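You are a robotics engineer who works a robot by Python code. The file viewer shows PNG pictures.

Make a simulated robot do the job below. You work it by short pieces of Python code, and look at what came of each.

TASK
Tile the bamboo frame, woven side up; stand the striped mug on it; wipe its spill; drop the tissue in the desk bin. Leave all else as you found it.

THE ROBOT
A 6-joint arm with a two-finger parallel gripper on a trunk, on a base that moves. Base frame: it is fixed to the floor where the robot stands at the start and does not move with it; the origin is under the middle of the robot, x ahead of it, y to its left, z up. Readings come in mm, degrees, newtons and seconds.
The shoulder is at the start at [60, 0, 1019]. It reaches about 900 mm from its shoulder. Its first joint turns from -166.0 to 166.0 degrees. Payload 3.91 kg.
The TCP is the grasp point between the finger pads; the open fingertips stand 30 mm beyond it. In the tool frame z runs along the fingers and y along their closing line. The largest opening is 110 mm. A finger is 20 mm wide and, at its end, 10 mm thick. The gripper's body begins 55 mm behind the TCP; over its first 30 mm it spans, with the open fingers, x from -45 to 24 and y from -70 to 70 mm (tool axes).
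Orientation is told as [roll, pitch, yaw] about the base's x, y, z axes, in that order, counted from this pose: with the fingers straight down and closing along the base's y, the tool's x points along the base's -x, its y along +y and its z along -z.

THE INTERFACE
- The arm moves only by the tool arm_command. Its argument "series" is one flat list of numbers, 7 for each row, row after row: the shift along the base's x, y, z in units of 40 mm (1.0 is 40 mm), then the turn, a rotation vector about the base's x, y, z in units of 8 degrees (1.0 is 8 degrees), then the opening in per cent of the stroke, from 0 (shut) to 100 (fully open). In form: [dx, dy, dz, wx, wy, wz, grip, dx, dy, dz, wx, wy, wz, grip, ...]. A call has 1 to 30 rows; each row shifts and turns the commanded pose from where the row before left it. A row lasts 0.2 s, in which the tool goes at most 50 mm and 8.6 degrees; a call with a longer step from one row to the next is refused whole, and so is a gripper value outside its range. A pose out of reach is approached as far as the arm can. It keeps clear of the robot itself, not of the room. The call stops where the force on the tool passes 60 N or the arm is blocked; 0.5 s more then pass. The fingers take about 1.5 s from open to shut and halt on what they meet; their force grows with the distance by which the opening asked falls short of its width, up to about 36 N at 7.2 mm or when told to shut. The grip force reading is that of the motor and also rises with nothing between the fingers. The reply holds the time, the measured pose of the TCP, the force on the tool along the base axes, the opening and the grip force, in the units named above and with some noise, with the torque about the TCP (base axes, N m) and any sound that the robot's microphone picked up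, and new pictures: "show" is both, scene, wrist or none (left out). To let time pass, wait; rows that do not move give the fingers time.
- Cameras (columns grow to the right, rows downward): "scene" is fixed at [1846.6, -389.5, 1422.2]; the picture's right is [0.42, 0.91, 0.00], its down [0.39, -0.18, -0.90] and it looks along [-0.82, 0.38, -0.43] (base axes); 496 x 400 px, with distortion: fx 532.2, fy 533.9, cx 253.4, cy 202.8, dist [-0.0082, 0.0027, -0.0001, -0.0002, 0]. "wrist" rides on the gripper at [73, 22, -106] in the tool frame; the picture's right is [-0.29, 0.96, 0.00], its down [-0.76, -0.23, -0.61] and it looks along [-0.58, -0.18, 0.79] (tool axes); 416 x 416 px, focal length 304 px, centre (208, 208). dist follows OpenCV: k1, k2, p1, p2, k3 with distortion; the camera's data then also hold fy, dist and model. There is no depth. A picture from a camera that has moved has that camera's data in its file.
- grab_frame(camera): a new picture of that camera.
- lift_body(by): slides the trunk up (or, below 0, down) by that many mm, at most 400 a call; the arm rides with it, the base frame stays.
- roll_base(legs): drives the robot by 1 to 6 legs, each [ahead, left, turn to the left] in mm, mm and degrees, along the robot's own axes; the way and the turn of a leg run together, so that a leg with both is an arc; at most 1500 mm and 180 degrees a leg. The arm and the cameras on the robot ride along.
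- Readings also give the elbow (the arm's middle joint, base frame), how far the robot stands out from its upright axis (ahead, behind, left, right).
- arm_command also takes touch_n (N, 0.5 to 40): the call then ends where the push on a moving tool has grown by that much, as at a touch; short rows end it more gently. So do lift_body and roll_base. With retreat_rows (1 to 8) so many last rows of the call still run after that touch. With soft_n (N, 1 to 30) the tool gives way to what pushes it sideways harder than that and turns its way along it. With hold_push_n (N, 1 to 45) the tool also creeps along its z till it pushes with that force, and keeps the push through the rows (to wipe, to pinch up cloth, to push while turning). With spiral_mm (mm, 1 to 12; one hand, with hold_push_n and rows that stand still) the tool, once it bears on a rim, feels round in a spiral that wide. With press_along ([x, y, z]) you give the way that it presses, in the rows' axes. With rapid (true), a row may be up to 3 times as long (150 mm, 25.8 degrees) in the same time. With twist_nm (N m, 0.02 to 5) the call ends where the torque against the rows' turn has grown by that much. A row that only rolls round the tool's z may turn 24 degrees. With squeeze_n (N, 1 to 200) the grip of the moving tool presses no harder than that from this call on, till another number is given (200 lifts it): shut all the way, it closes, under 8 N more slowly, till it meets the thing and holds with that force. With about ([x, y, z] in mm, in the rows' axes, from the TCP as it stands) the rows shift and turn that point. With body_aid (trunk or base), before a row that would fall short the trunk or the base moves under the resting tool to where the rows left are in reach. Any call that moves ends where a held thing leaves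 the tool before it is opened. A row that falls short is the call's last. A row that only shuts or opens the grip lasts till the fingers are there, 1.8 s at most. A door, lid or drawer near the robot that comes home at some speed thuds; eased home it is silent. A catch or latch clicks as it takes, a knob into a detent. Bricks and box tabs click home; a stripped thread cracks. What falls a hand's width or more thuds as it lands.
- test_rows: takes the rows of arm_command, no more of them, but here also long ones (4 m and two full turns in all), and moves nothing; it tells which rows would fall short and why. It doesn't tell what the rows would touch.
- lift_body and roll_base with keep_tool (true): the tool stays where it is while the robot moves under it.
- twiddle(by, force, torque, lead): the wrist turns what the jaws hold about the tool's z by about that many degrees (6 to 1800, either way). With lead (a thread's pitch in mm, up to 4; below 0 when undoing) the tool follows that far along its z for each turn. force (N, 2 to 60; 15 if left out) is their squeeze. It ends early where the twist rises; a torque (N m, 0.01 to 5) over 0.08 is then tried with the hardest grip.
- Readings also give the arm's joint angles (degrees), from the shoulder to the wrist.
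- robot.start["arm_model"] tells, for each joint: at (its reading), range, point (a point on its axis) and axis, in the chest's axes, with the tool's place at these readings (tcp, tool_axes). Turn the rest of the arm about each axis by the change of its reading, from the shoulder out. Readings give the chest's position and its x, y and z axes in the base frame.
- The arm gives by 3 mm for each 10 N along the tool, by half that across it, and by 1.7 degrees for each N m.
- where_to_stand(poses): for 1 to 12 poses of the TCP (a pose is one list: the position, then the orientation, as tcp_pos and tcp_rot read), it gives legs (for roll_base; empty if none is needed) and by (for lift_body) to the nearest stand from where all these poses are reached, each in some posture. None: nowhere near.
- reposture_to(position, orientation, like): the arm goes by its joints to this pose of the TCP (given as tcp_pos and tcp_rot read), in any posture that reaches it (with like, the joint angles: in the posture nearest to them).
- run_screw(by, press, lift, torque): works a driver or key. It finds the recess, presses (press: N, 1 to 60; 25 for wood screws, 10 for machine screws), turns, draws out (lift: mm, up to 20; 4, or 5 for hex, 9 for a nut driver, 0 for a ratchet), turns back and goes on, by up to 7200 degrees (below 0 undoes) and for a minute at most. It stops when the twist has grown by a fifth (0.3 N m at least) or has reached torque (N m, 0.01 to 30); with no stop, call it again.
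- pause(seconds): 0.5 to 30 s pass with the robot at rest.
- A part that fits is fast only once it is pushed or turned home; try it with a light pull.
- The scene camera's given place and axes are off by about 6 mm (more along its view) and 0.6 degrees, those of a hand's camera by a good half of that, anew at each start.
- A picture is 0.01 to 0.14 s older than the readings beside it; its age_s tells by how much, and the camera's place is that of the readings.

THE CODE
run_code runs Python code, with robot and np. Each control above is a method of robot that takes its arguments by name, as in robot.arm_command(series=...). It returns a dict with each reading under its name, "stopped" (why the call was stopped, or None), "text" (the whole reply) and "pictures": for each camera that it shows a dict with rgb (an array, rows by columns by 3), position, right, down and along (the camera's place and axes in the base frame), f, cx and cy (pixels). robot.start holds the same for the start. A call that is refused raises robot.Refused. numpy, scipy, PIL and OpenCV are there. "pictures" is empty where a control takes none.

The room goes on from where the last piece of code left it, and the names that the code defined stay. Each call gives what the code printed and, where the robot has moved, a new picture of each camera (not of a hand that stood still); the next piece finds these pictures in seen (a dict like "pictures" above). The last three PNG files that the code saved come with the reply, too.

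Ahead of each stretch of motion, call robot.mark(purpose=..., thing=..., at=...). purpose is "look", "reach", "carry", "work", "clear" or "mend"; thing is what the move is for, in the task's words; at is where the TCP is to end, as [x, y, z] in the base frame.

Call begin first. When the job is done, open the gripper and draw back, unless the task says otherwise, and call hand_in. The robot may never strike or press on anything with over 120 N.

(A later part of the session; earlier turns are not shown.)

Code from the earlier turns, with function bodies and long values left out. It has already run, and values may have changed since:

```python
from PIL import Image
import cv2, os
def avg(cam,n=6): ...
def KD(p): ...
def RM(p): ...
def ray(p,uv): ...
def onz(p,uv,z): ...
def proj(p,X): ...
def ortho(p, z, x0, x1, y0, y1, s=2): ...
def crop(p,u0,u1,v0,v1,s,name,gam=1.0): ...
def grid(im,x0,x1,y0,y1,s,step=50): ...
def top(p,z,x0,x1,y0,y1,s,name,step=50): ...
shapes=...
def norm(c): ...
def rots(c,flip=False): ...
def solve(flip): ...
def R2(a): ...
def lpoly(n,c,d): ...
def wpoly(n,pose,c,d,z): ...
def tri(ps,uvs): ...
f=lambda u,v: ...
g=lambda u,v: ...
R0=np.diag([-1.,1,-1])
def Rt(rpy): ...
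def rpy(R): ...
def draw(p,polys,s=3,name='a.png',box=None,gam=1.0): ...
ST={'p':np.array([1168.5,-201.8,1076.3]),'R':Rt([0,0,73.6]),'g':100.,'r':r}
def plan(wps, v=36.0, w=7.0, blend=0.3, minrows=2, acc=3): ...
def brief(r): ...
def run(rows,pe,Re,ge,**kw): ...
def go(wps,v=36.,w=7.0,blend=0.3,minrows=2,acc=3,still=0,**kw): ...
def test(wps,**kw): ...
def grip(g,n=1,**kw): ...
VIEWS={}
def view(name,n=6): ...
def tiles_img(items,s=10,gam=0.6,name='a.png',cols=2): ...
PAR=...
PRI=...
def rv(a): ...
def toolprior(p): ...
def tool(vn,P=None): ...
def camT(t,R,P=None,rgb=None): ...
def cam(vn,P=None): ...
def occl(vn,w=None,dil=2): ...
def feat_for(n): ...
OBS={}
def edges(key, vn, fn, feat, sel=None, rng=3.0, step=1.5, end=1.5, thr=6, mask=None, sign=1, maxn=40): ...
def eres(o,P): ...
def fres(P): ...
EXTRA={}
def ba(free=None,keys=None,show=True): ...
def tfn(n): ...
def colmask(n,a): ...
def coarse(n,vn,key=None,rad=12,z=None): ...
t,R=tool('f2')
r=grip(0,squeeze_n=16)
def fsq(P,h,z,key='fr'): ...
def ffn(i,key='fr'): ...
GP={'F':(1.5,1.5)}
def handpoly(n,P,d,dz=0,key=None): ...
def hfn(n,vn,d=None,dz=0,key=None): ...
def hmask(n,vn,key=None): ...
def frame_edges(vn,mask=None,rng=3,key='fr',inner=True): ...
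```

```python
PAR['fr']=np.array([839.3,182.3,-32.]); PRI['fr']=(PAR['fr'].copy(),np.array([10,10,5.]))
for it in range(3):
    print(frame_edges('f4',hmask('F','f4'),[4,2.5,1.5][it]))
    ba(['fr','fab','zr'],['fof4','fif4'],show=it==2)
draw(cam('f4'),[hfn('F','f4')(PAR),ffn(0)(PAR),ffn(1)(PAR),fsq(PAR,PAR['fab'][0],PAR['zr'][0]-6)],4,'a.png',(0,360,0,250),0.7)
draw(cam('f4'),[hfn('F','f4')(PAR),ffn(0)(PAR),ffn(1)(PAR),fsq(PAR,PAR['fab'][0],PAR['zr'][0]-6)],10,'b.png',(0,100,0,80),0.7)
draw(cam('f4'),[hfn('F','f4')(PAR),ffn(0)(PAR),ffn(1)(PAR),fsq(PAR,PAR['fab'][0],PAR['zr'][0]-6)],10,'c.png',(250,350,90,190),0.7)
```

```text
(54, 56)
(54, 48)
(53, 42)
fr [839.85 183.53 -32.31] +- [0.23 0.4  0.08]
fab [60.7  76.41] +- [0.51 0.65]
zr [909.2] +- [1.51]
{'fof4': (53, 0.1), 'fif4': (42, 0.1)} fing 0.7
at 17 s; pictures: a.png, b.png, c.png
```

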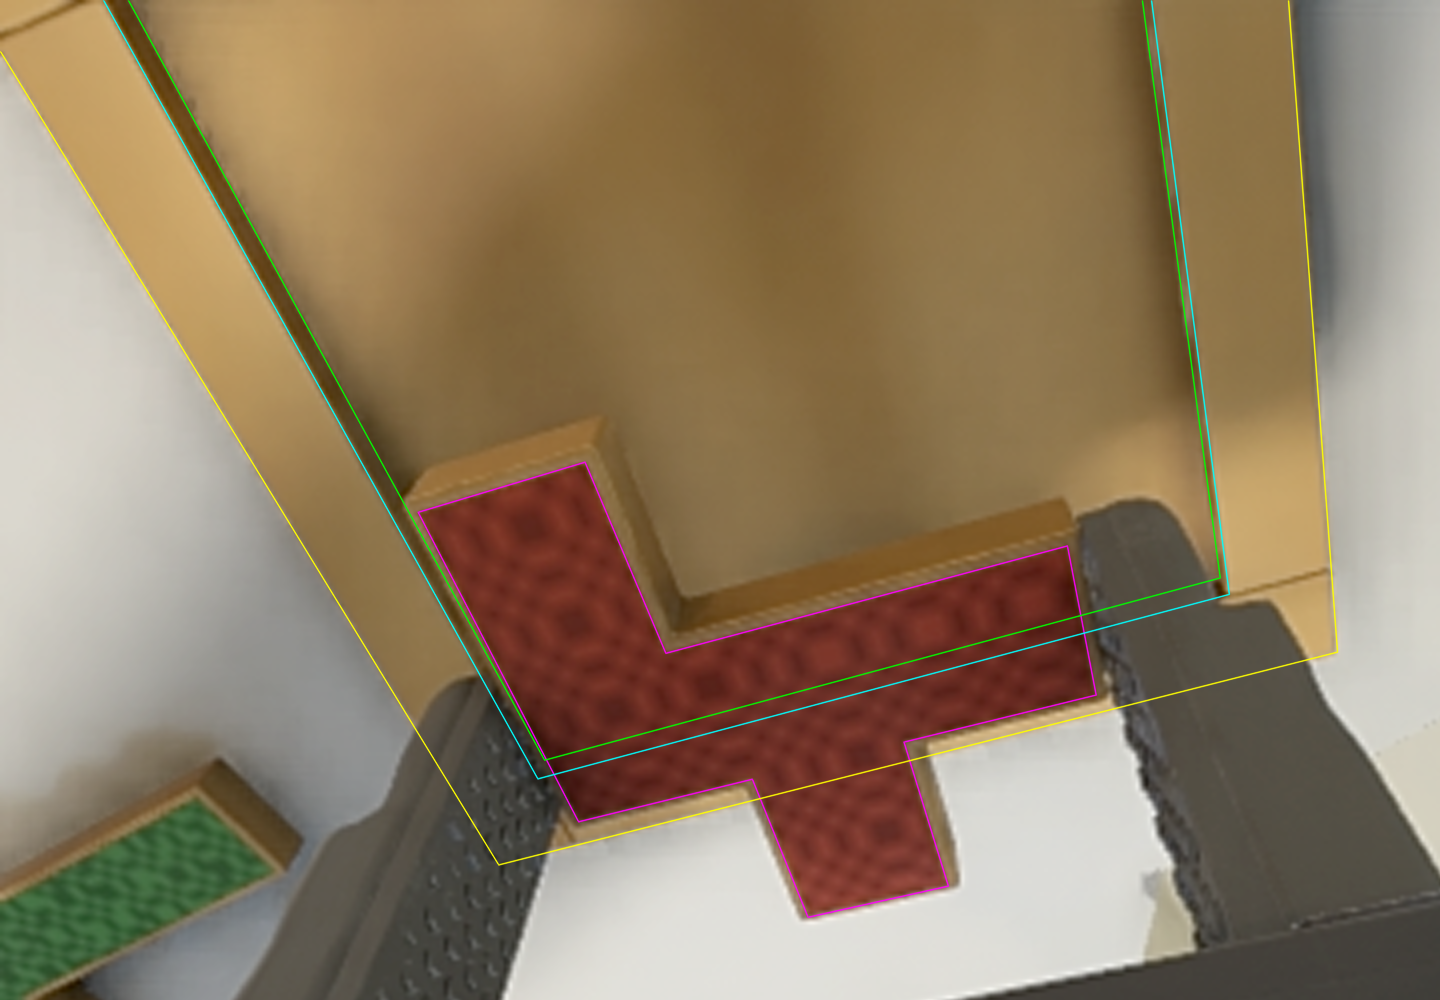

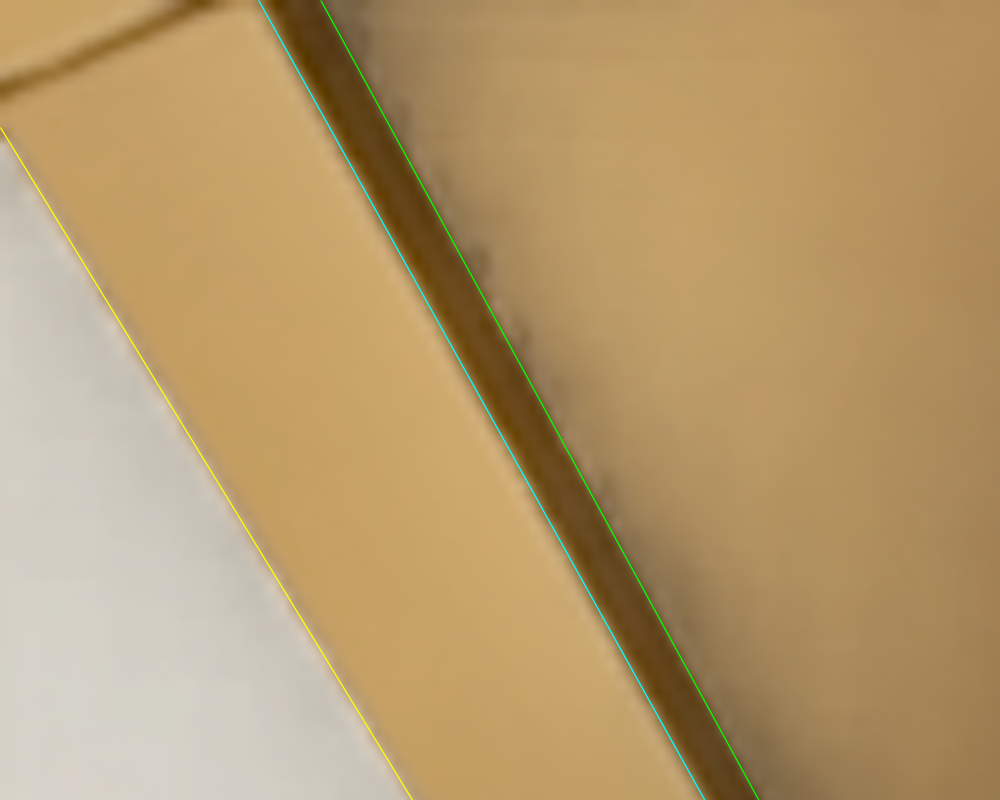

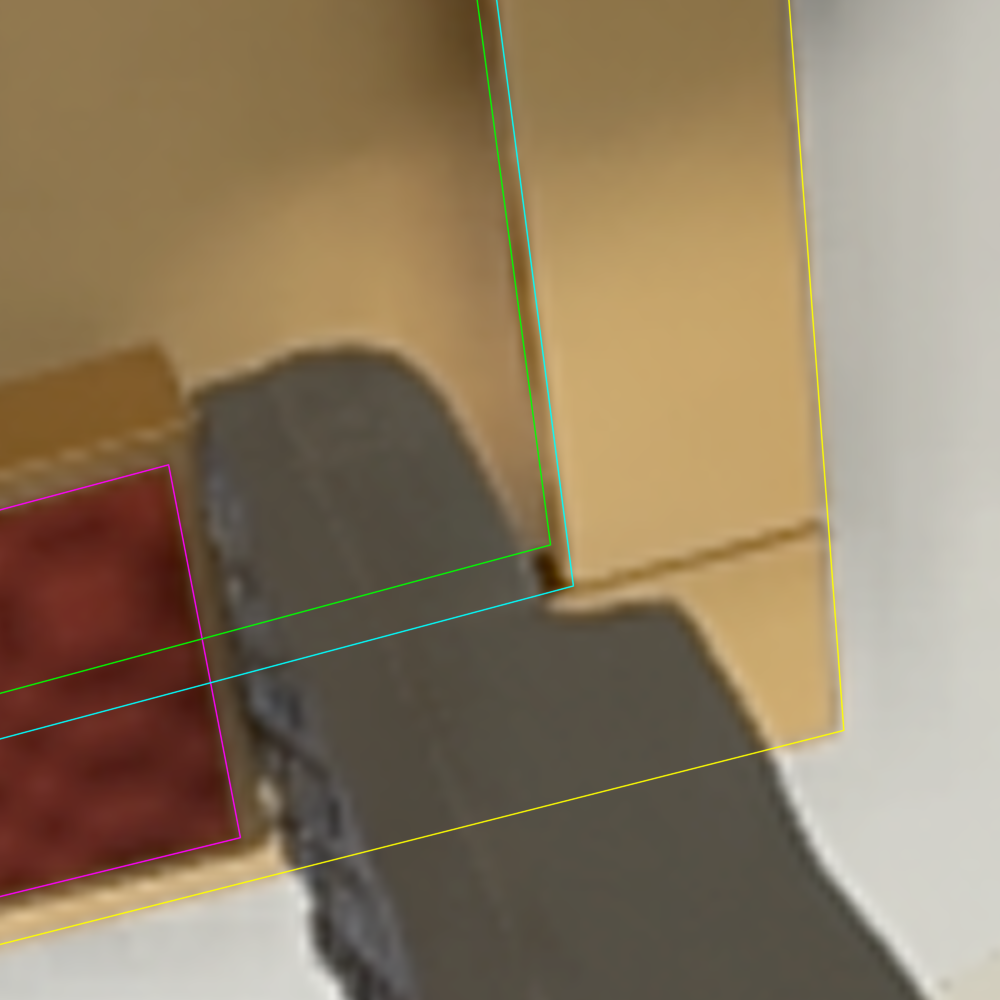

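```python
LAY={'F':((2,1),0),'L':((5,0),1),'U':((5,5),2),'W':((3,3),2),'P':((0,5),3)}
def wrap(a): return (a+180)%360-180
def slot(n,off=(0,0),da=0,key='fr'):
    o,k=LAY[n]; c=PAR['c'][0]; fr=PAR[key]
    return np.r_[fr[:2]+R2(fr[2])@((np.array(o)-2.5)*c+np.array(off)),fr[2]+90*k+da]
def want(n,off=(0,0),key='fr',da=0):
    s=slot(n,off,0,key); h=PAR['h'+n]; yaw=wrap(s[2]+da-h[5])
    g=s[:2]+R2(s[2])@(np.array(GP[n])*PAR['c'][0]); return g,yaw
def err(n,vn,off=(0,0),key='fr',da=0):
    g,yaw=want(n,off,key,da); t,R=tool(vn); h=PAR['h'+n]
    now=t+(R@R0)@(h[:3]+rv([h[3],h[4],0])@[0,0,-10]); d=g-now[:2]; dy=wrap(yaw-rpy(R)[2])
    print('to go: world',d.round(2),'frame uv',(R2(-PAR[key][2])@d).round(2),'yaw',round(dy,2),'tile bottom over rim',round(now[2]-PAR['zr'][0],2),'tool',t.round(2),rpy(R).round(2))
    return d,dy,now[2]-PAR['zr'][0]
ba(show=['he','fr','fab','zr','hF','zt','c'])
d,dy,hz=err('F','f4')
go([(ST['p']+[d[0],d[1],4-hz],rv([0,0,dy])@ST['R'],None)],v=14)
view('f5')
def refit(n,vn,others=(),key='fr',full=True,rg0=4):
    for it in range(3):
        rg=[rg0,2.5,1.5][it]; ks=['h'+n+vn,'fo'+vn,'fi'+vn]
        edges('h'+n+vn,vn,hfn(n,vn),feat_for(n),rng=min(rg,2.5))
        m=hmask(n,vn); m2=m.copy()
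        for o in others:
            edges('p'+o+vn,vn,pfn(o),feat_for(o),rng=min(rg,2.5),mask=m); ks.append('p'+o+vn)
            m2|=pmask(o,vn)
        frame_edges(vn,m2,rg,key)
        if it<2 or not full: ba(['v_'+vn,'h'+n],ks,show=False)
    if full: ba(show=['he',key,'fab','zr','h'+n,'zt','c','v_'+vn,'zp'])
refit('F','f5')
d,dy,hz=err('F','f5')
draw(cam('f5'),[hfn('F','f5')(PAR),ffn(0)(PAR),ffn(1)(PAR),fsq(PAR,PAR['fab'][0],PAR['zr'][0]-6)],4,'a.png',(0,416,0,290),0.7)
```

```text
he [-2.93  3.3   3.77  0.36  0.5  -0.64] +- [0.43 0.3  0.73 0.09 0.11 0.1 ]
c [23.93] +- [0.07]
zt [909.16] +- [0.88]
fr [839.96 183.48 -32.34] +- [0.7  0.77 0.16]
fab [60.69 76.42] +- [0.52 0.66]
zr [909.17] +- [1.64]
hF [  1.43  -0.03 -25.    -0.22  -0.55   0.28] +- [0.34 0.14 0.75 0.25 0.19 0.14]
{'Ff1': (174, 0.05), 'Fw1': (73, 0.1), 'Pw1': (141, 0.12), 'Ww1': (162, 0.08), 'Ff2': (174, 0.07), 'hFf3': (152, 0.09), 'hFf4': (123, 0.09), 'Lf4': (100, 0.1), 'fof4': (53, 0.09), 'fif4': (42, 0.1)} fing 0.7
to go: world [-5.67  2.48] frame uv [-6.12 -0.94] yaw 0.99 tile bottom over rim 40.87 tool [864.66 169.19 985.03] [-1.700e-01 -3.000e-02 -3.361e+01]
{'stopped': None, 'time_s': 18.6, 'tcp_pos': [859.7, 172.3, 949.8], 'tcp_rot': [-0.2, -0.1, -32.5], 'wrist_force': [-0.7, -1.0, -0.3], 'moment': [0.03, -0.01, -0.01], 'width': 70.7, 'finger_force': 12.8, 'joint angles': [-13.1, 53.5, 0.0, 49.3, 0.0, 77.4, 119.3], "joints allow a turn about the tool's z of": [50.0, -290.0], 'chest position': [808.3, -478.3, 1018.4]}
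   cmd [860.33 172.48 948.13] [  0.     0.   -32.51]
he [-2.77  3.52  3.94  0.43  0.41 -0.6 ] +- [0.41 0.28 0.72 0.07 0.09 0.1 ]
c [23.92] +- [0.07]
zt [909.31] +- [0.88]
fr [840.14 183.29 -32.41] +- [0.53 0.62 0.13]
fab [60.66 76.37] +- [0.49 0.61]
zr [909.06] +- [1.46]
hF [  1.41  -0.   -24.98  -0.14  -0.57   0.28] +- [0.34 0.14 0.74 0.2  0.15 0.13]
v_f5 [-0.05  0.14 -0.02 -0.08 -0.01  0.01] +- [0.44 0.44 0.41 0.07 0.07 0.07]
{'Ff1': (174, 0.05), 'Fw1': (73, 0.09), 'Pw1': (141, 0.11), 'Ww1': (162, 0.09), 'Ff2': (174, 0.07), 'hFf3': (152, 0.09), 'hFf4': (123, 0.09), 'Lf4': (100, 0.11), 'fof4': (53, 0.08), 'fif4': (42, 0.09), 'hFf5': (144, 0.08), 'fof5': (65, 0.08), 'fif5': (65, 0.19)} fing 0.68
to go: world [-0.37 -1.07] frame uv [ 0.26 -1.1 ] yaw -0.11 tile bottom over rim 4.86 tool [859.46 172.56 948.89] [ -0.26  -0.15 -32.58]
at 19 s; pictures: scene, wrist, a.png
```

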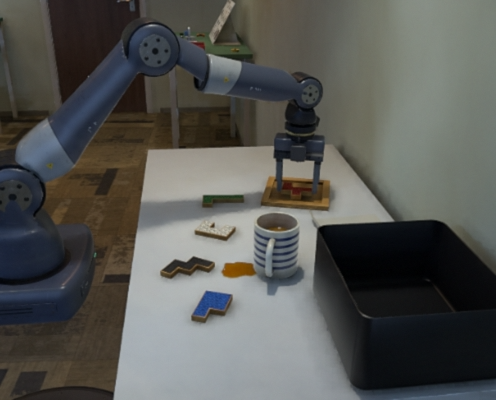

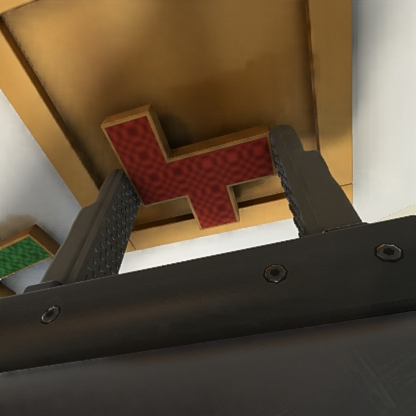

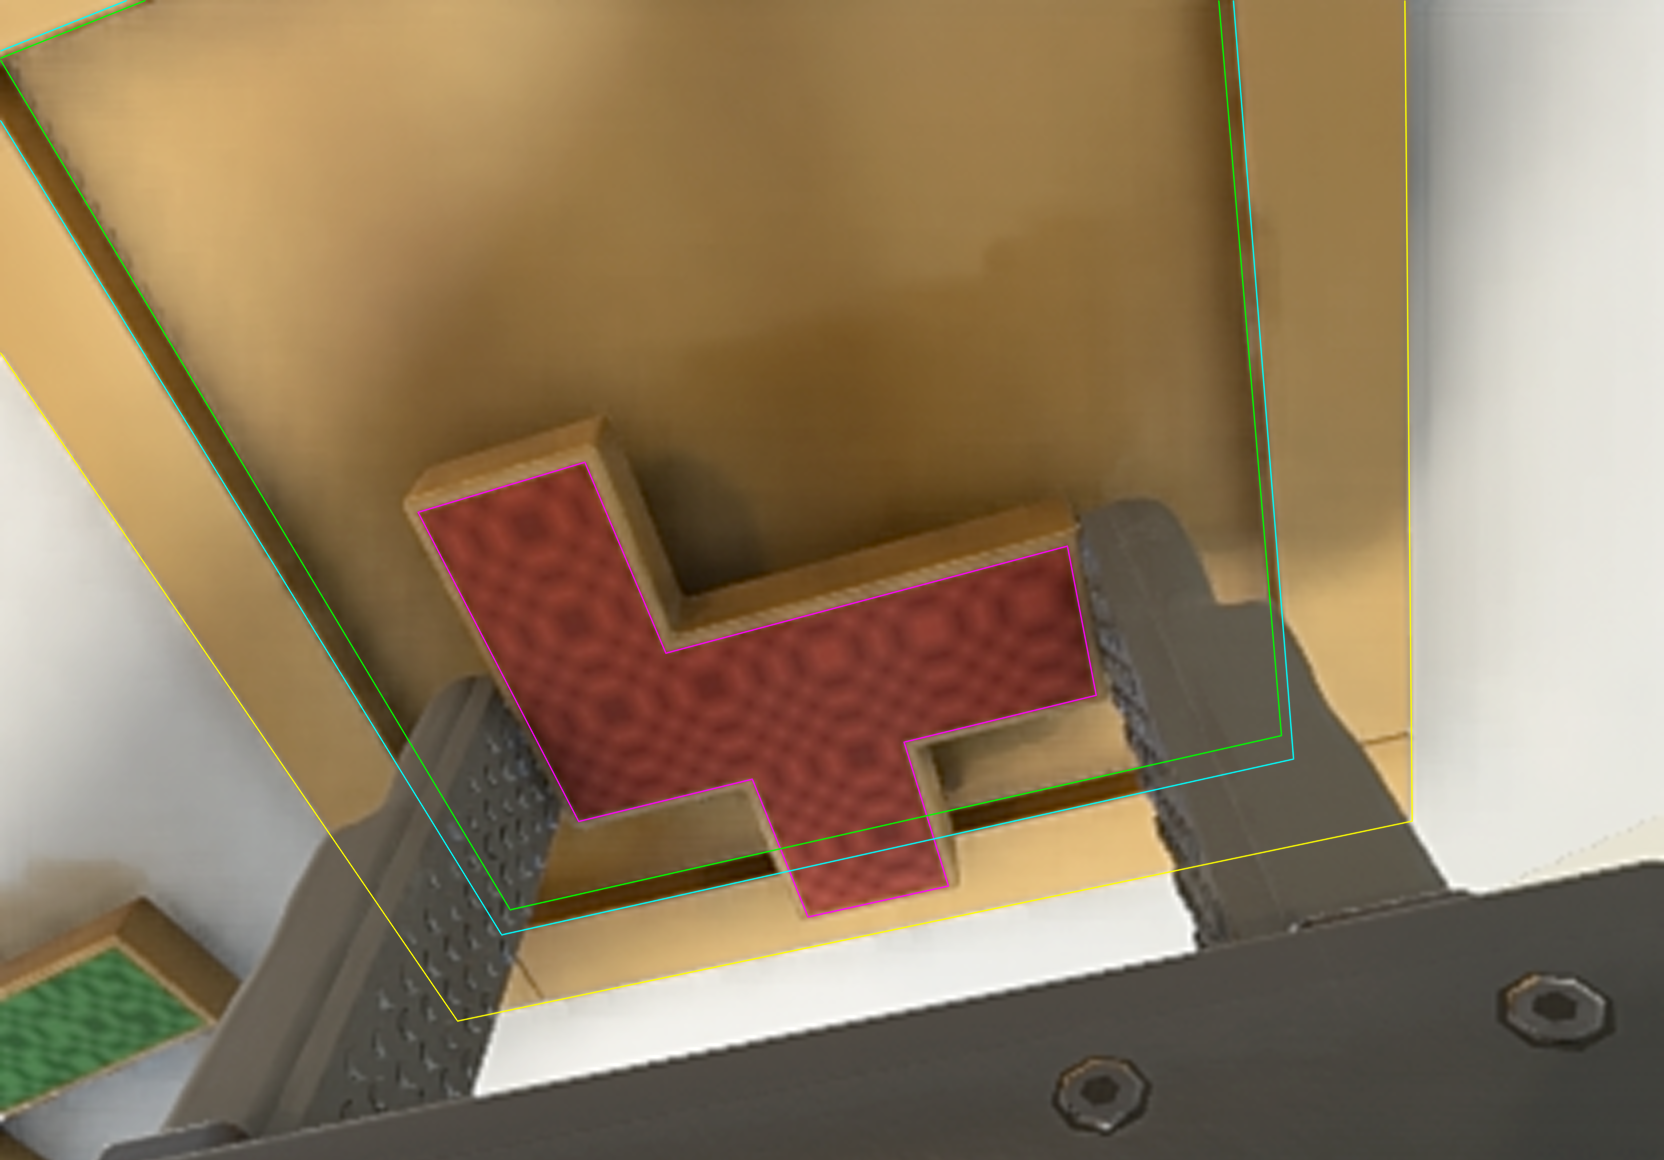

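```python
PRI['fab']=(np.array([60.3,75.8]),np.array([.6,5])); PRI['zr']=(np.array([911.]),np.array([5.]))
EXTRA['rim']=lambda P:(P['zr']-P['zt']-1.3)/0.8
ba(show=['he','fr','fab','zr','hF','zt','c'])
d,dy,hz=err('F','f5')
p0=ST['p'].copy()
r=go([(p0+[d[0],d[1],-1.5],rv([0,0,dy])@ST['R'],None),(p0+[d[0],d[1],-hz-8],None,None)],v=1.5,acc=1,touch_n=3)
view('f6')
refit('F','f6')
d,dy,hz=err('F','f6')
draw(cam('f6'),[hfn('F','f6')(PAR),ffn(0)(PAR),ffn(1)(PAR),fsq(PAR,PAR['fab'][0],PAR['zr'][0]-6)],4,'a.png',(0,416,0,290),0.7)
```

```text
he [-2.78  3.53  3.97  0.44  0.42 -0.6 ] +- [0.41 0.28 0.73 0.07 0.09 0.1 ]
c [23.93] +- [0.07]
zt [909.18] +- [0.86]
fr [839.96 183.66 -32.41] +- [0.51 0.54 0.13]
fab [60.17 75.75] +- [0.31 0.39]
zr [910.36] +- [1.04]
hF [ 1.440e+00 -1.000e-02 -2.504e+01 -1.500e-01 -5.700e-01  2.800e-01] +- [0.34 0.14 0.74 0.2  0.15 0.13]
{'Ff1': (174, 0.05), 'Fw1': (73, 0.09), 'Pw1': (141, 0.11), 'Ww1': (162, 0.09), 'Ff2': (174, 0.07), 'hFf3': (152, 0.09), 'hFf4': (123, 0.09), 'Lf4': (100, 0.11), 'fof4': (53, 0.07), 'fif4': (42, 0.09), 'hFf5': (144, 0.08), 'fof5': (65, 0.08), 'fif5': (65, 0.19)} fing 0.68
to go: world [-0.59 -0.66] frame uv [-0.14 -0.88] yaw -0.11 tile bottom over rim 3.67 tool [859.49 172.54 949.07] [ -0.26  -0.15 -32.58]
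{'stopped': "stopped in row 8: the force on the tool changed by as much as was asked; the commanded pose now lies on the row's line, as far along as the tool got", 'time_s': 20.7, 'tcp_pos': [858.7, 171.4, 939.6], 'tcp_rot': [-0.2, -0.1, -32.5], 'wrist_force': [0.9, 0.0, 0.3], 'moment': [0.01, 0.0, 0.03], 'width': 70.7, 'finger_force': 13.8, 'joint angles': [-13.1, 53.8, 0.0, 50.5, 0.0, 75.9, 119.3], "joints allow a turn about the tool's z of": [50.0, -290.0], 'chest position': [808.3, -478.3, 1018.3], 'stopped in row 8': "the force on the tool changed by as much as was asked; the commanded pose now lies on the row's line, as far along as the tool got"}
   cmd [858.7 171.4 939.6] [ -0.2  -0.1 -32.5]
he [-2.71  3.63  4.05  0.47  0.38 -0.58] +- [0.4  0.26 0.73 0.07 0.08 0.1 ]
c [23.92] +- [0.07]
zt [909.23] +- [0.85]
fr [839.78 183.79 -32.44] +- [0.44 0.48 0.12]
fab [60.14 75.71] +- [0.31 0.39]
zr [910.39] +- [1.01]
hF [  1.44  -0.   -25.05  -0.11  -0.55   0.27] +- [0.34 0.14 0.74 0.18 0.13 0.12]
v_f6 [ 0.38 -0.22 -0.   -0.06 -0.01  0.01] +- [0.37 0.36 0.32 0.07 0.07 0.06]
{'Pw1': (141, 0.11), 'Ww1': (162, 0.09), 'Ff2': (174, 0.07), 'hFf3': (152, 0.08), 'hFf4': (123, 0.09), 'Lf4': (100, 0.12), 'fof4': (53, 0.07), 'fif4': (42, 0.08), 'hFf5': (144, 0.07), 'fof5': (65, 0.08), 'fif5': (65, 0.18), 'hFf6': (144, 0.08), 'fof6': (59, 0.1), 'fif6': (64, 0.18)} fing 0.67
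to go: world [0.05 0.89] frame uv [-0.43  0.78] yaw -0.17 tile bottom over rim -6.05 tool [858.65 171.1  939.38] [ -0.29  -0.15 -32.54]
at 21 s; pictures: scene, wrist, a.png
```

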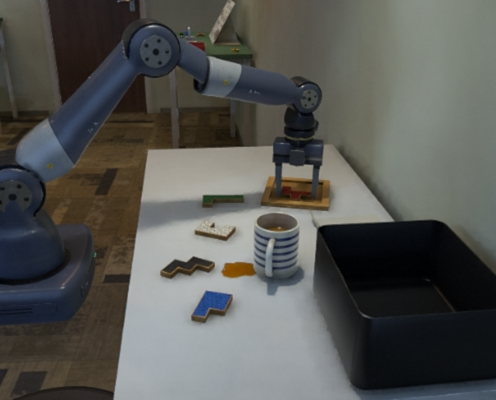

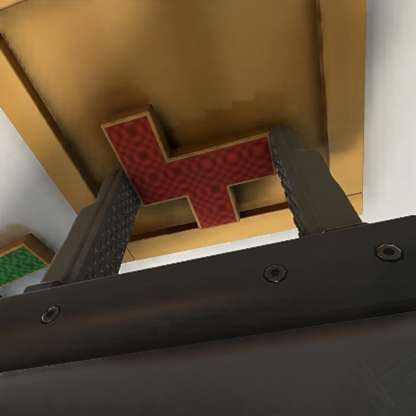

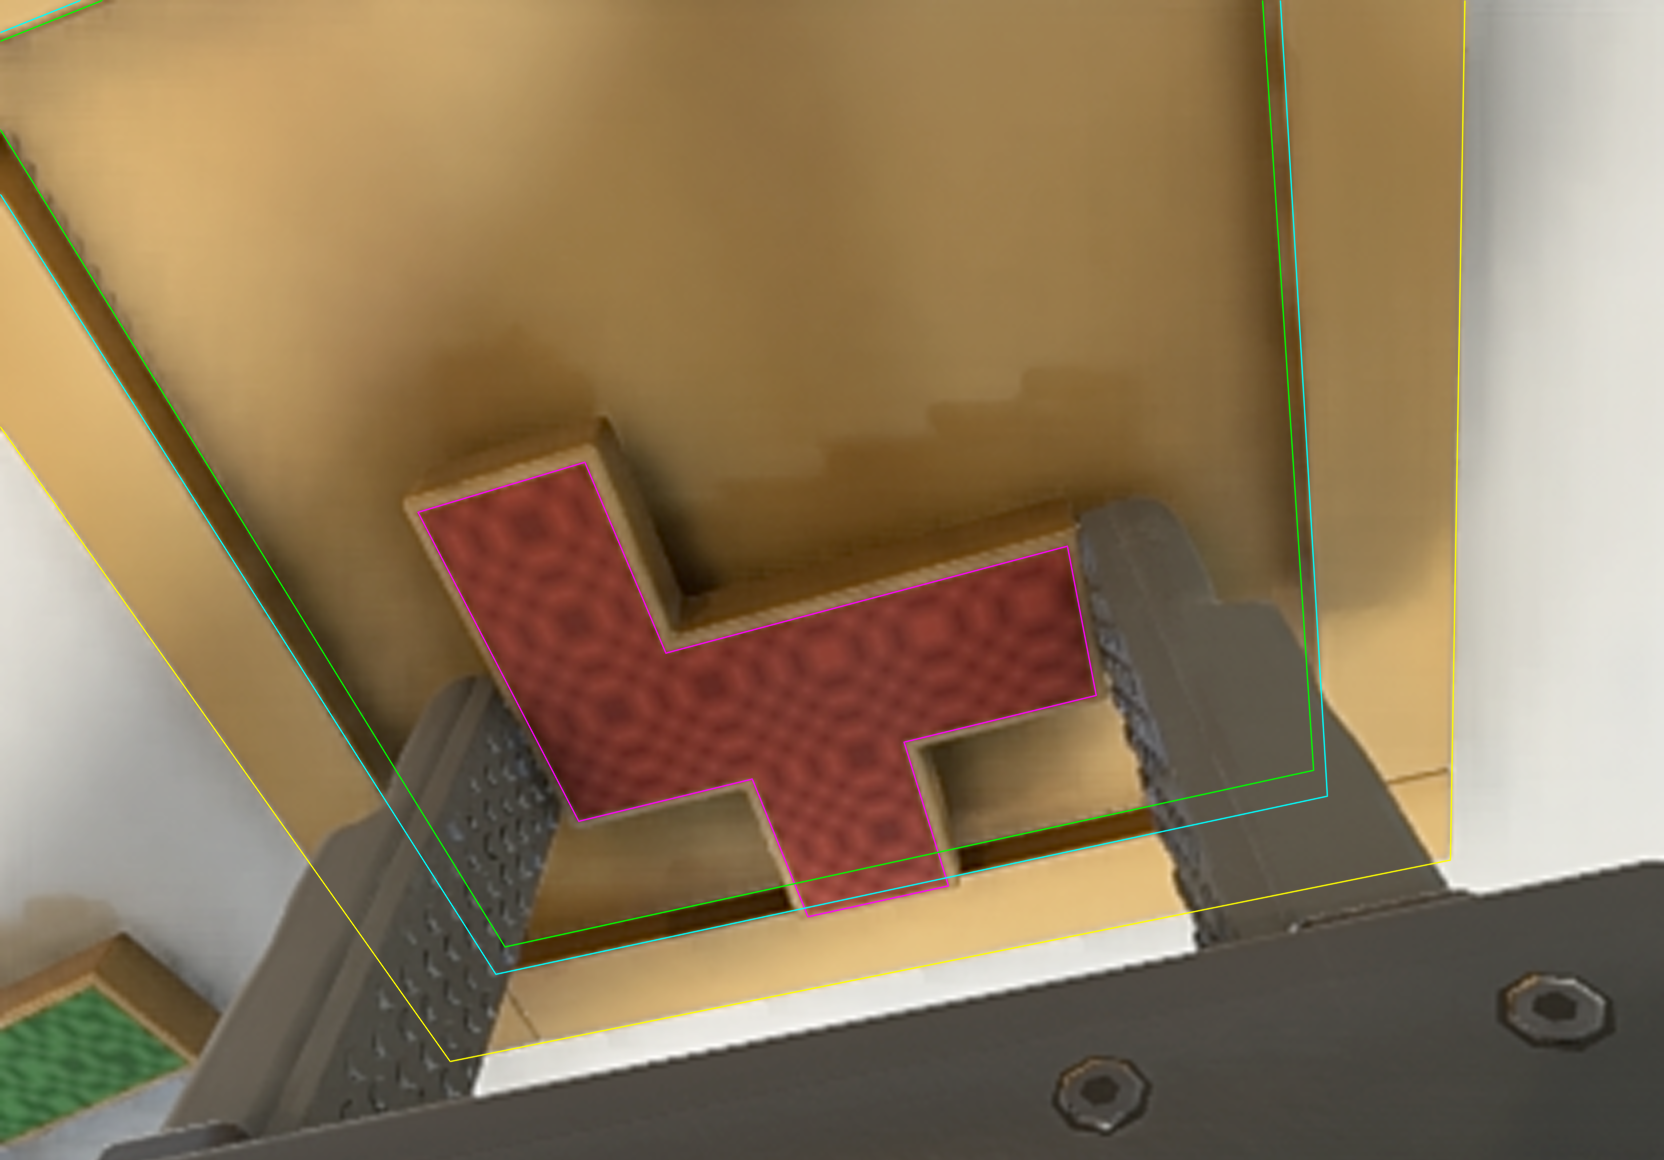

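```python
ST['R']=Rt([0,0,-32.62]); ST['p']=np.array([859.4,171.5,939.0])
go([(ST['p']+[0.1,0.85,0.1],rv([0,0,-0.15])@ST['R'],None)],v=1,acc=1,minrows=1)
view('f7'); refit('F','f7',full=False); d,dy,hz=err('F','f7')
def peredge(k):
    e=eres(OBS[k],PAR); i=OBS[k][2][:,0]; return k,{int(j):(int((i==j).sum()),round(float(np.median(e[i==j])),2)) for j in np.unique(i)}
for k in['fif7','fof7','hFf7']: print(peredge(k))
```

```text
{'stopped': None, 'time_s': 21.3, 'tcp_pos': [858.7, 173.0, 939.6], 'tcp_rot': [-0.2, -0.1, -32.5], 'wrist_force': [0.1, 0.4, 0.8], 'moment': [0.01, 0.03, 0.01], 'width': 70.7, 'finger_force': 13.6, 'joint angles': [-13.2, 54.0, 0.0, 50.1, 0.0, 76.1, 119.4], "joints allow a turn about the tool's z of": [50.0, -290.0], 'chest position': [808.4, -478.3, 1018.4]}
   cmd [859.5  172.35 939.1 ] [  0.     0.   -32.77]
to go: world [ 0.54 -0.25] frame uv [0.59 0.08] yaw -0.17 tile bottom over rim -5.99 tool [858.16 172.23 939.43] [ -0.29  -0.21 -32.55]
('fif7', {0: (22, -0.0), 1: (22, 0.01), 2: (19, -0.2)})
('fof7', {0: (14, -0.1), 2: (21, 0.1)})
('hFf7', {0: (12, 0.1), 1: (15, -0.1), 2: (15, -0.0), 3: (13, 0.09), 4: (15, -0.0), 5: (15, -0.01), 7: (31, 0.1), 8: (15, 0.1), 9: (13, -0.11)})
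at 21 s; pictures: scene, wrist
```

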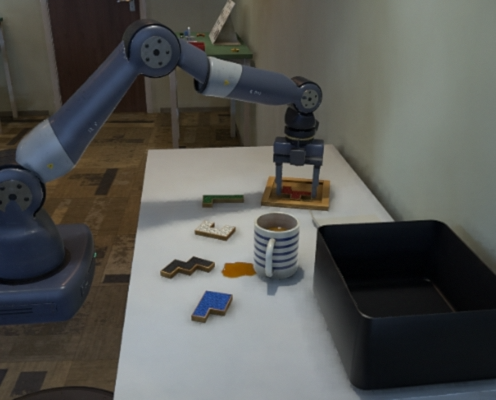

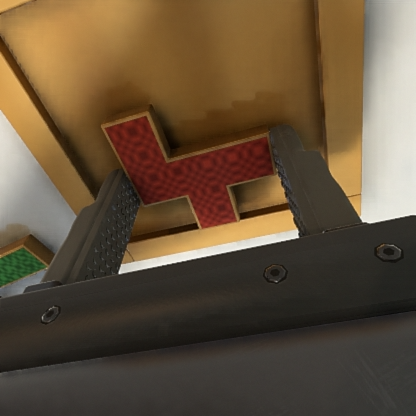

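```python
def fortho(vn,z,s=6,h=85,key='fr',box=None):
    u0,u1,v0,v1=box or (-h,h,-h,h)
    U,V=np.meshgrid(u0+(np.arange(int((u1-u0)*s))+.5)/s,v1-(np.arange(int((v1-v0)*s))+.5)/s)
    X=np.c_[U.ravel(),V.ravel()]@R2(PAR[key][2]).T+PAR[key][:2]; c=cam(vn)
    uv=proj(c,np.c_[X,np.full(len(X),z)]).astype(np.float32)
    return cv2.remap(c['rgb'],uv[:,0].reshape(U.shape),uv[:,1].reshape(U.shape),cv2.INTER_CUBIC)
for vn in['f4','f5','f6','f7']:
    for k in['fi','fo']: print(peredge(k+vn))
try:
    import matplotlib; print('mpl')
except Exception as e: print(e)
def prof(vn,side,a0,a1):
    s=4
    if side==1: A=fortho(vn,PAR['zr'][0],s,box=(52,80,a0,a1)).mean(0)
    if side==3: A=fortho(vn,PAR['zr'][0],s,box=(-80,-52,a0,a1)).mean(0)[::-1]
    if side==0: A=fortho(vn,PAR['zr'][0],s,box=(a0,a1,-80,-52)).mean(1)
    if side==2: A=fortho(vn,PAR['zr'][0],s,box=(a0,a1,52,80)).mean(1)[::-1]
    im=np.full((260,28*40,3),255,np.uint8)
    for x in range(52,80): cv2.line(im,((x-52)*40,0),((x-52)*40,260),(220,220,220),1); cv2.putText(im,str(x),((x-52)*40-8,255),0,.4,(0,0,0))
    for ch,col in enumerate([(255,0,0),(0,160,0),(0,0,255)]):
        cv2.polylines(im,[np.c_[(np.arange(len(A))+.5)*10,250-A[:,ch]].astype(np.int32)],False,col,1,cv2.LINE_AA)
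    cv2.putText(im,f'{vn} side {side}',(5,15),0,.5,(0,0,0)); return im
Image.fromarray(np.vstack([prof('f6',0,-45,-20),prof('f6',1,-50,-20),prof('f6',1,16,33),prof('f6',2,-20,20),prof('f6',1,-72,-64)])).save('a.png')
Image.fromarray(fortho('f6',PAR['zr'][0])).save('b.png')
```

```text
('fif4', {0: (24, -0.02), 2: (18, -0.08)})
('fof4', {0: (26, 0.0), 1: (6, 0.0), 2: (21, 0.13)})
('fif5', {0: (26, 0.03), 1: (20, 0.11), 2: (19, -0.14)})
('fof5', {0: (17, -0.07), 1: (28, -0.04), 2: (20, 0.1)})
('fif6', {0: (23, 0.08), 1: (21, 0.07), 2: (20, -0.13)})
('fof6', {0: (14, -0.1), 1: (24, -0.02), 2: (21, 0.1)})
('fif7', {0: (22, -0.0), 1: (22, 0.01), 2: (19, -0.2)})
('fof7', {0: (14, -0.1), 2: (21, 0.1)})
No module named 'matplotlib'
at 21 s; pictures: a.png, b.png
```

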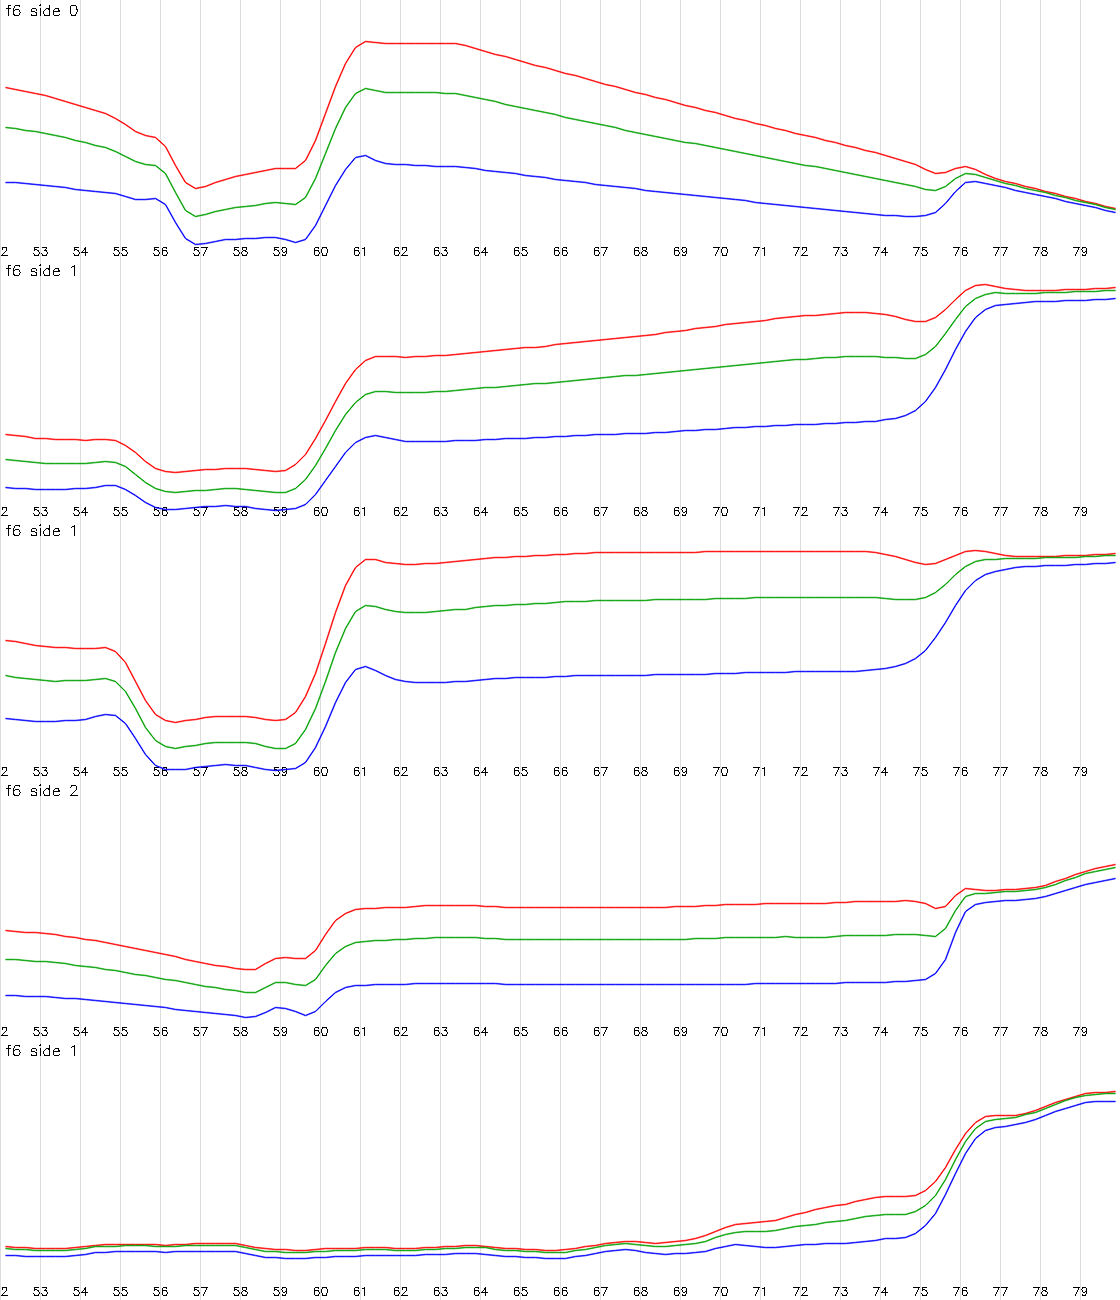

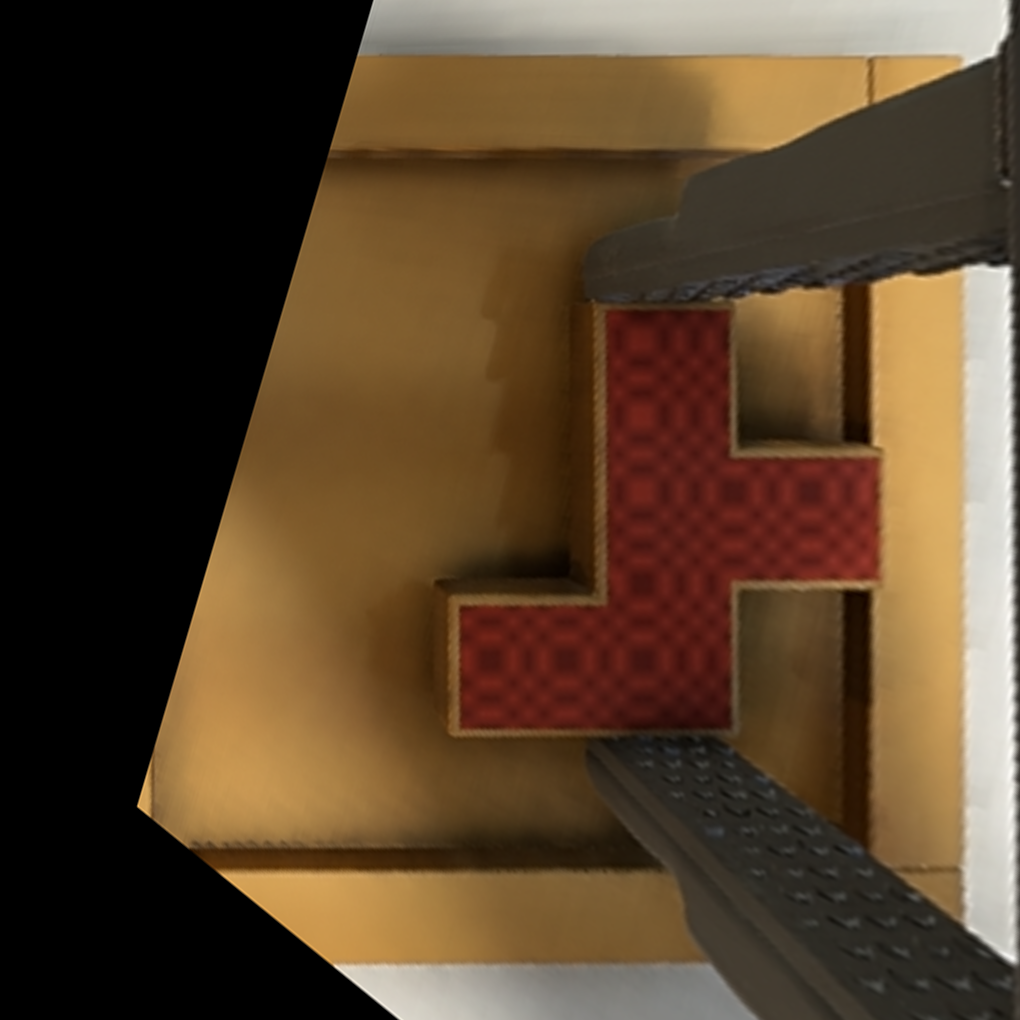

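```python
def occl(vn,w=None,dil=2):
    w=VIEWS[vn]['r']['width'] if w is None else w
    m=np.zeros((416,416),np.uint8); ct=camT(np.zeros(3),np.eye(3))
    cv2.fillPoly(m,[np.array([[0,295],[416,211],[416,416],[0,416]],np.int32)],1)
    for s in(-1,1):
        for (z0,z1,t0,t1,a0,a1) in [(30,10,10,11,10,10.5),(12,-45,16,20,10.5,12)]:
            X=[(x*a,s*(w/2+y*t),z) for x in(-1,1) for y in(0,1) for z,t,a in((z0,t0,a0),(z1,t1,a1))]
            cv2.fillConvexPoly(m,cv2.convexHull(proj(ct,X).round().astype(np.int32)),1)
    return cv2.dilate(m,np.ones((2*dil+1,2*dil+1),np.uint8))
go([(ST['p']+[0.52,-0.28,0],None,None)],v=1,acc=1,minrows=1)
view('f8'); refit('F','f8',full=False); d,dy,hz=err('F','f8')
```

```text
{'stopped': None, 'time_s': 21.8, 'tcp_pos': [860.3, 172.3, 939.9], 'tcp_rot': [-0.2, 0.0, -32.5], 'wrist_force': [0.6, 0.9, 0.6], 'moment': [0.0, -0.02, -0.01], 'width': 70.7, 'finger_force': 13.5, 'joint angles': [-13.0, 53.9, 0.0, 50.4, 0.0, 75.9, 119.3], "joints allow a turn about the tool's z of": [50.0, -290.0], 'chest position': [808.4, -478.3, 1018.4]}
   cmd [860.02 172.07 939.1 ] [  0.     0.   -32.77]
to go: world [-0.62  0.44] frame uv [-0.76  0.03] yaw -0.16 tile bottom over rim -6.03 tool [859.37 171.5  939.38] [ -0.29  -0.1  -32.55]
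at 22 s; pictures: scene, wrist
```

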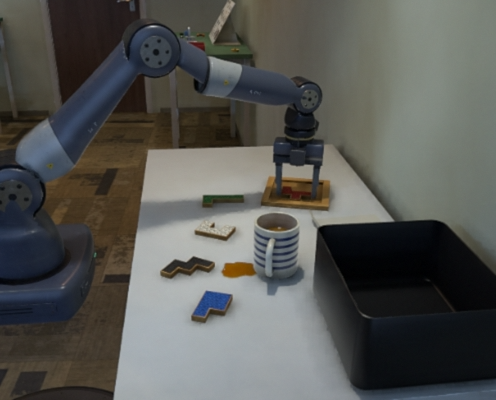

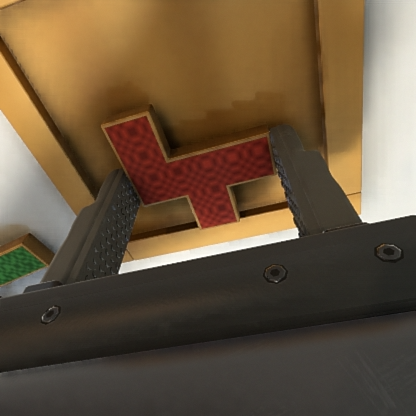

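```python
dd=R2(PAR['fr'][2])@[-0.5,0]
go([(ST['p']+[dd[0],dd[1],0],None,None)],v=1,acc=1,minrows=3)
view('f9'); refit('F','f9',full=False); d,dy,hz=err('F','f9')
```

```text
{'stopped': None, 'time_s': 22.5, 'tcp_pos': [859.8, 171.2, 940.3], 'tcp_rot': [-0.2, -0.1, -32.5], 'wrist_force': [1.0, -0.3, -0.6], 'moment': [0.01, 0.01, 0.0], 'width': 70.7, 'finger_force': 13.4, 'joint angles': [-13.1, 53.9, 0.0, 50.2, 0.0, 76.1, 119.4], "joints allow a turn about the tool's z of": [50.0, -290.0], 'chest position': [808.3, -478.3, 1018.4]}
   cmd [859.6  172.34 939.1 ] [  0.     0.   -32.77]
to go: world [0.13 0.21] frame uv [-0.01  0.25] yaw -0.17 tile bottom over rim -5.13 tool [858.6  171.72 940.28] [ -0.26  -0.13 -32.54]
at 23 s; pictures: scene, wrist
```

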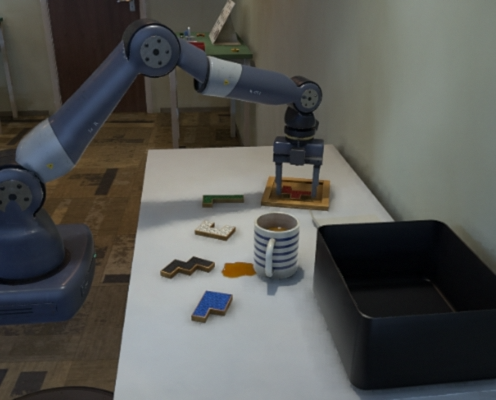

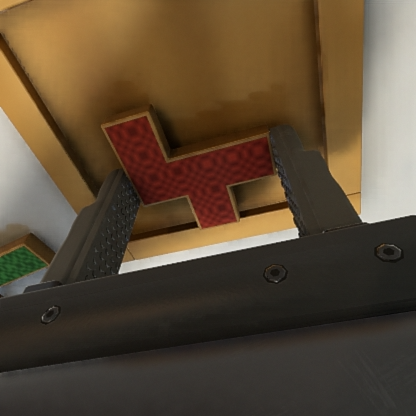

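```python
PAR['zp']=np.array([914.4]); EXTRA['zp']=lambda P:(P['zp']-P['zr']-4)/0.15
EXTRA['rim']=lambda P:(P['zr']-P['zt']-1.1)/0.6
def pfn(n,d=None,dz=0,key=None):
    key=key or PK.get(n,'p'+n)
    return lambda P:wpoly(n,P[key],P['c'][0],P['din'][0] if d is None else d,P['zp'][0]+dz)
PK={}
def pmask(n,vn):
    m=np.zeros((416,416),np.uint8)
    for dz in np.linspace(0,-4,4): cv2.fillPoly(m,[proj(cam(vn),pfn(n,0.5,dz)(PAR)).round().astype(np.int32)],1)
    return cv2.dilate(m,np.ones((7,7),np.uint8))
def perr(n,key='fr'):
    s=slot(n,key=key); q=PAR[PK.get(n,'p'+n)]; g=np.mean(np.array(shapes[n])+.5,0)*PAR['c'][0]
    d=R2(-PAR[key][2])@((q[:2]+R2(q[2])@g)-(s[:2]+R2(s[2])@g)); print(n,'off its cell uv',d.round(2),'deg',round(wrap(q[2]-s[2]),2)); return d
robot.mark(purpose='clear',thing='red tile',at=[859,172,975])
grip(73)
view('f10'); PAR['pF']=slot('F')
for it in range(2):
    edges('pFf10','f10',pfn('F'),feat_for('F'),rng=[3,1.5][it]); frame_edges('f10',occl('f10')|pmask('F','f10'),[3,1.5][it]); ba(['v_f10','pF'],['pFf10','fof10','fif10'],show=False)
perr('F')
GP.update(L=(0.5,2.0))
def gpos(n): q=PAR[n]; return q[:2]+R2(q[2])@(np.array(GP[n])*PAR['c'][0])
print(gpos('L'),PAR['L'],tool('f10')[0],ST['p'])
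g=gpos('L'); yw=PAR['L'][2]
robot.mark(purpose='reach',thing='green tile',at=[float(g[0]),float(g[1]),934])
p0=ST['p'].copy()
go([(p0+[0,0,42],None,None),([g[0]+.5,g[1]+.3,981],[0,0,yw-0.2],100),([g[0]+.5,g[1]+.3,934],None,100)],v=26)
view('l1')
def pickfit(n,vn,others=()):
    for it in range(3):
        ks=[]
        for o in (n,)+tuple(others): edges(o+vn,vn,tfn(o),feat_for(o),rng=[3,2,1.5][it]); ks.append(o+vn)
        ba(['v_'+vn,n],ks,show=False)
    t,R=tool(vn); H=R@R0
    print('tile in hand axes',(H.T@(np.r_[gpos(n),PAR['zt'][0]]-t)).round(2),'yaw',round(wrap(PAR[n][2]-rpy(R)[2]),2),'tool',t.round(2),peredge(n+vn))
print(coarse('L','l1',rad=6)); pickfit('L','l1')
draw(cam('l1'),[tfn('L')(PAR)],3,'a.png',(0,416,0,300),0.8)
```

```text
{'stopped': None, 'time_s': 23.1, 'tcp_pos': [859.4, 171.5, 940.4], 'tcp_rot': [0.3, -0.1, -32.5], 'wrist_force': [-0.8, 0.9, -0.1], 'mean force': [0.06, 0.2, -0.18], 'moment': [-0.01, -0.01, 0.0], 'width': 80.6, 'finger_force': 0.0, 'joint angles': [-13.2, 53.6, 0.0, 50.6, -0.3, 75.5, 119.5], "joints allow a turn about the tool's z of": [50.0, -290.0], 'chest position': [808.4, -478.3, 1018.4]}
   cmd [859.6  172.34 939.1 ] [  0.     0.   -32.77]
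F off its cell uv [-0.97  0.01] deg 0.25
[806.37303134   9.94821004] [778.0870431  -30.44287372 -20.96741803] [858.07904548 172.02391824 940.43427183] [859.59804304 172.3382393  939.1       ]
{'stopped': None, 'time_s': 25.8, 'tcp_pos': [807.0, 9.2, 935.6], 'tcp_rot': [-0.1, 0.0, -21.2], 'wrist_force': [0.0, 0.1, -0.1], 'moment': [0.02, -0.04, 0.01], 'width': 109.0, 'finger_force': 0.2, 'joint angles': [-18.9, 31.3, 0.0, 90.8, 0.1, 58.0, 113.7], "joints allow a turn about the tool's z of": [50.0, -280.0], 'chest position': [808.2, -478.7, 1018.4]}
   cmd [806.87  10.25 934.  ] [  0.     0.   -21.17]
(np.float32(18426.848), np.float64(-1.0), np.float64(0.0), np.float64(0.3333333333333333))
tile in hand axes [  0.65  -0.11 -26.44] yaw 0.21 tool [806.24  10.38 935.67] ('Ll1', {0: (28, 0.01), 1: (13, 0.5), 2: (15, 0.08), 3: (26, 0.0), 4: (13, -0.08), 5: (40, 0.06)})
at 26 s; pictures: scene, wrist, a.png
```

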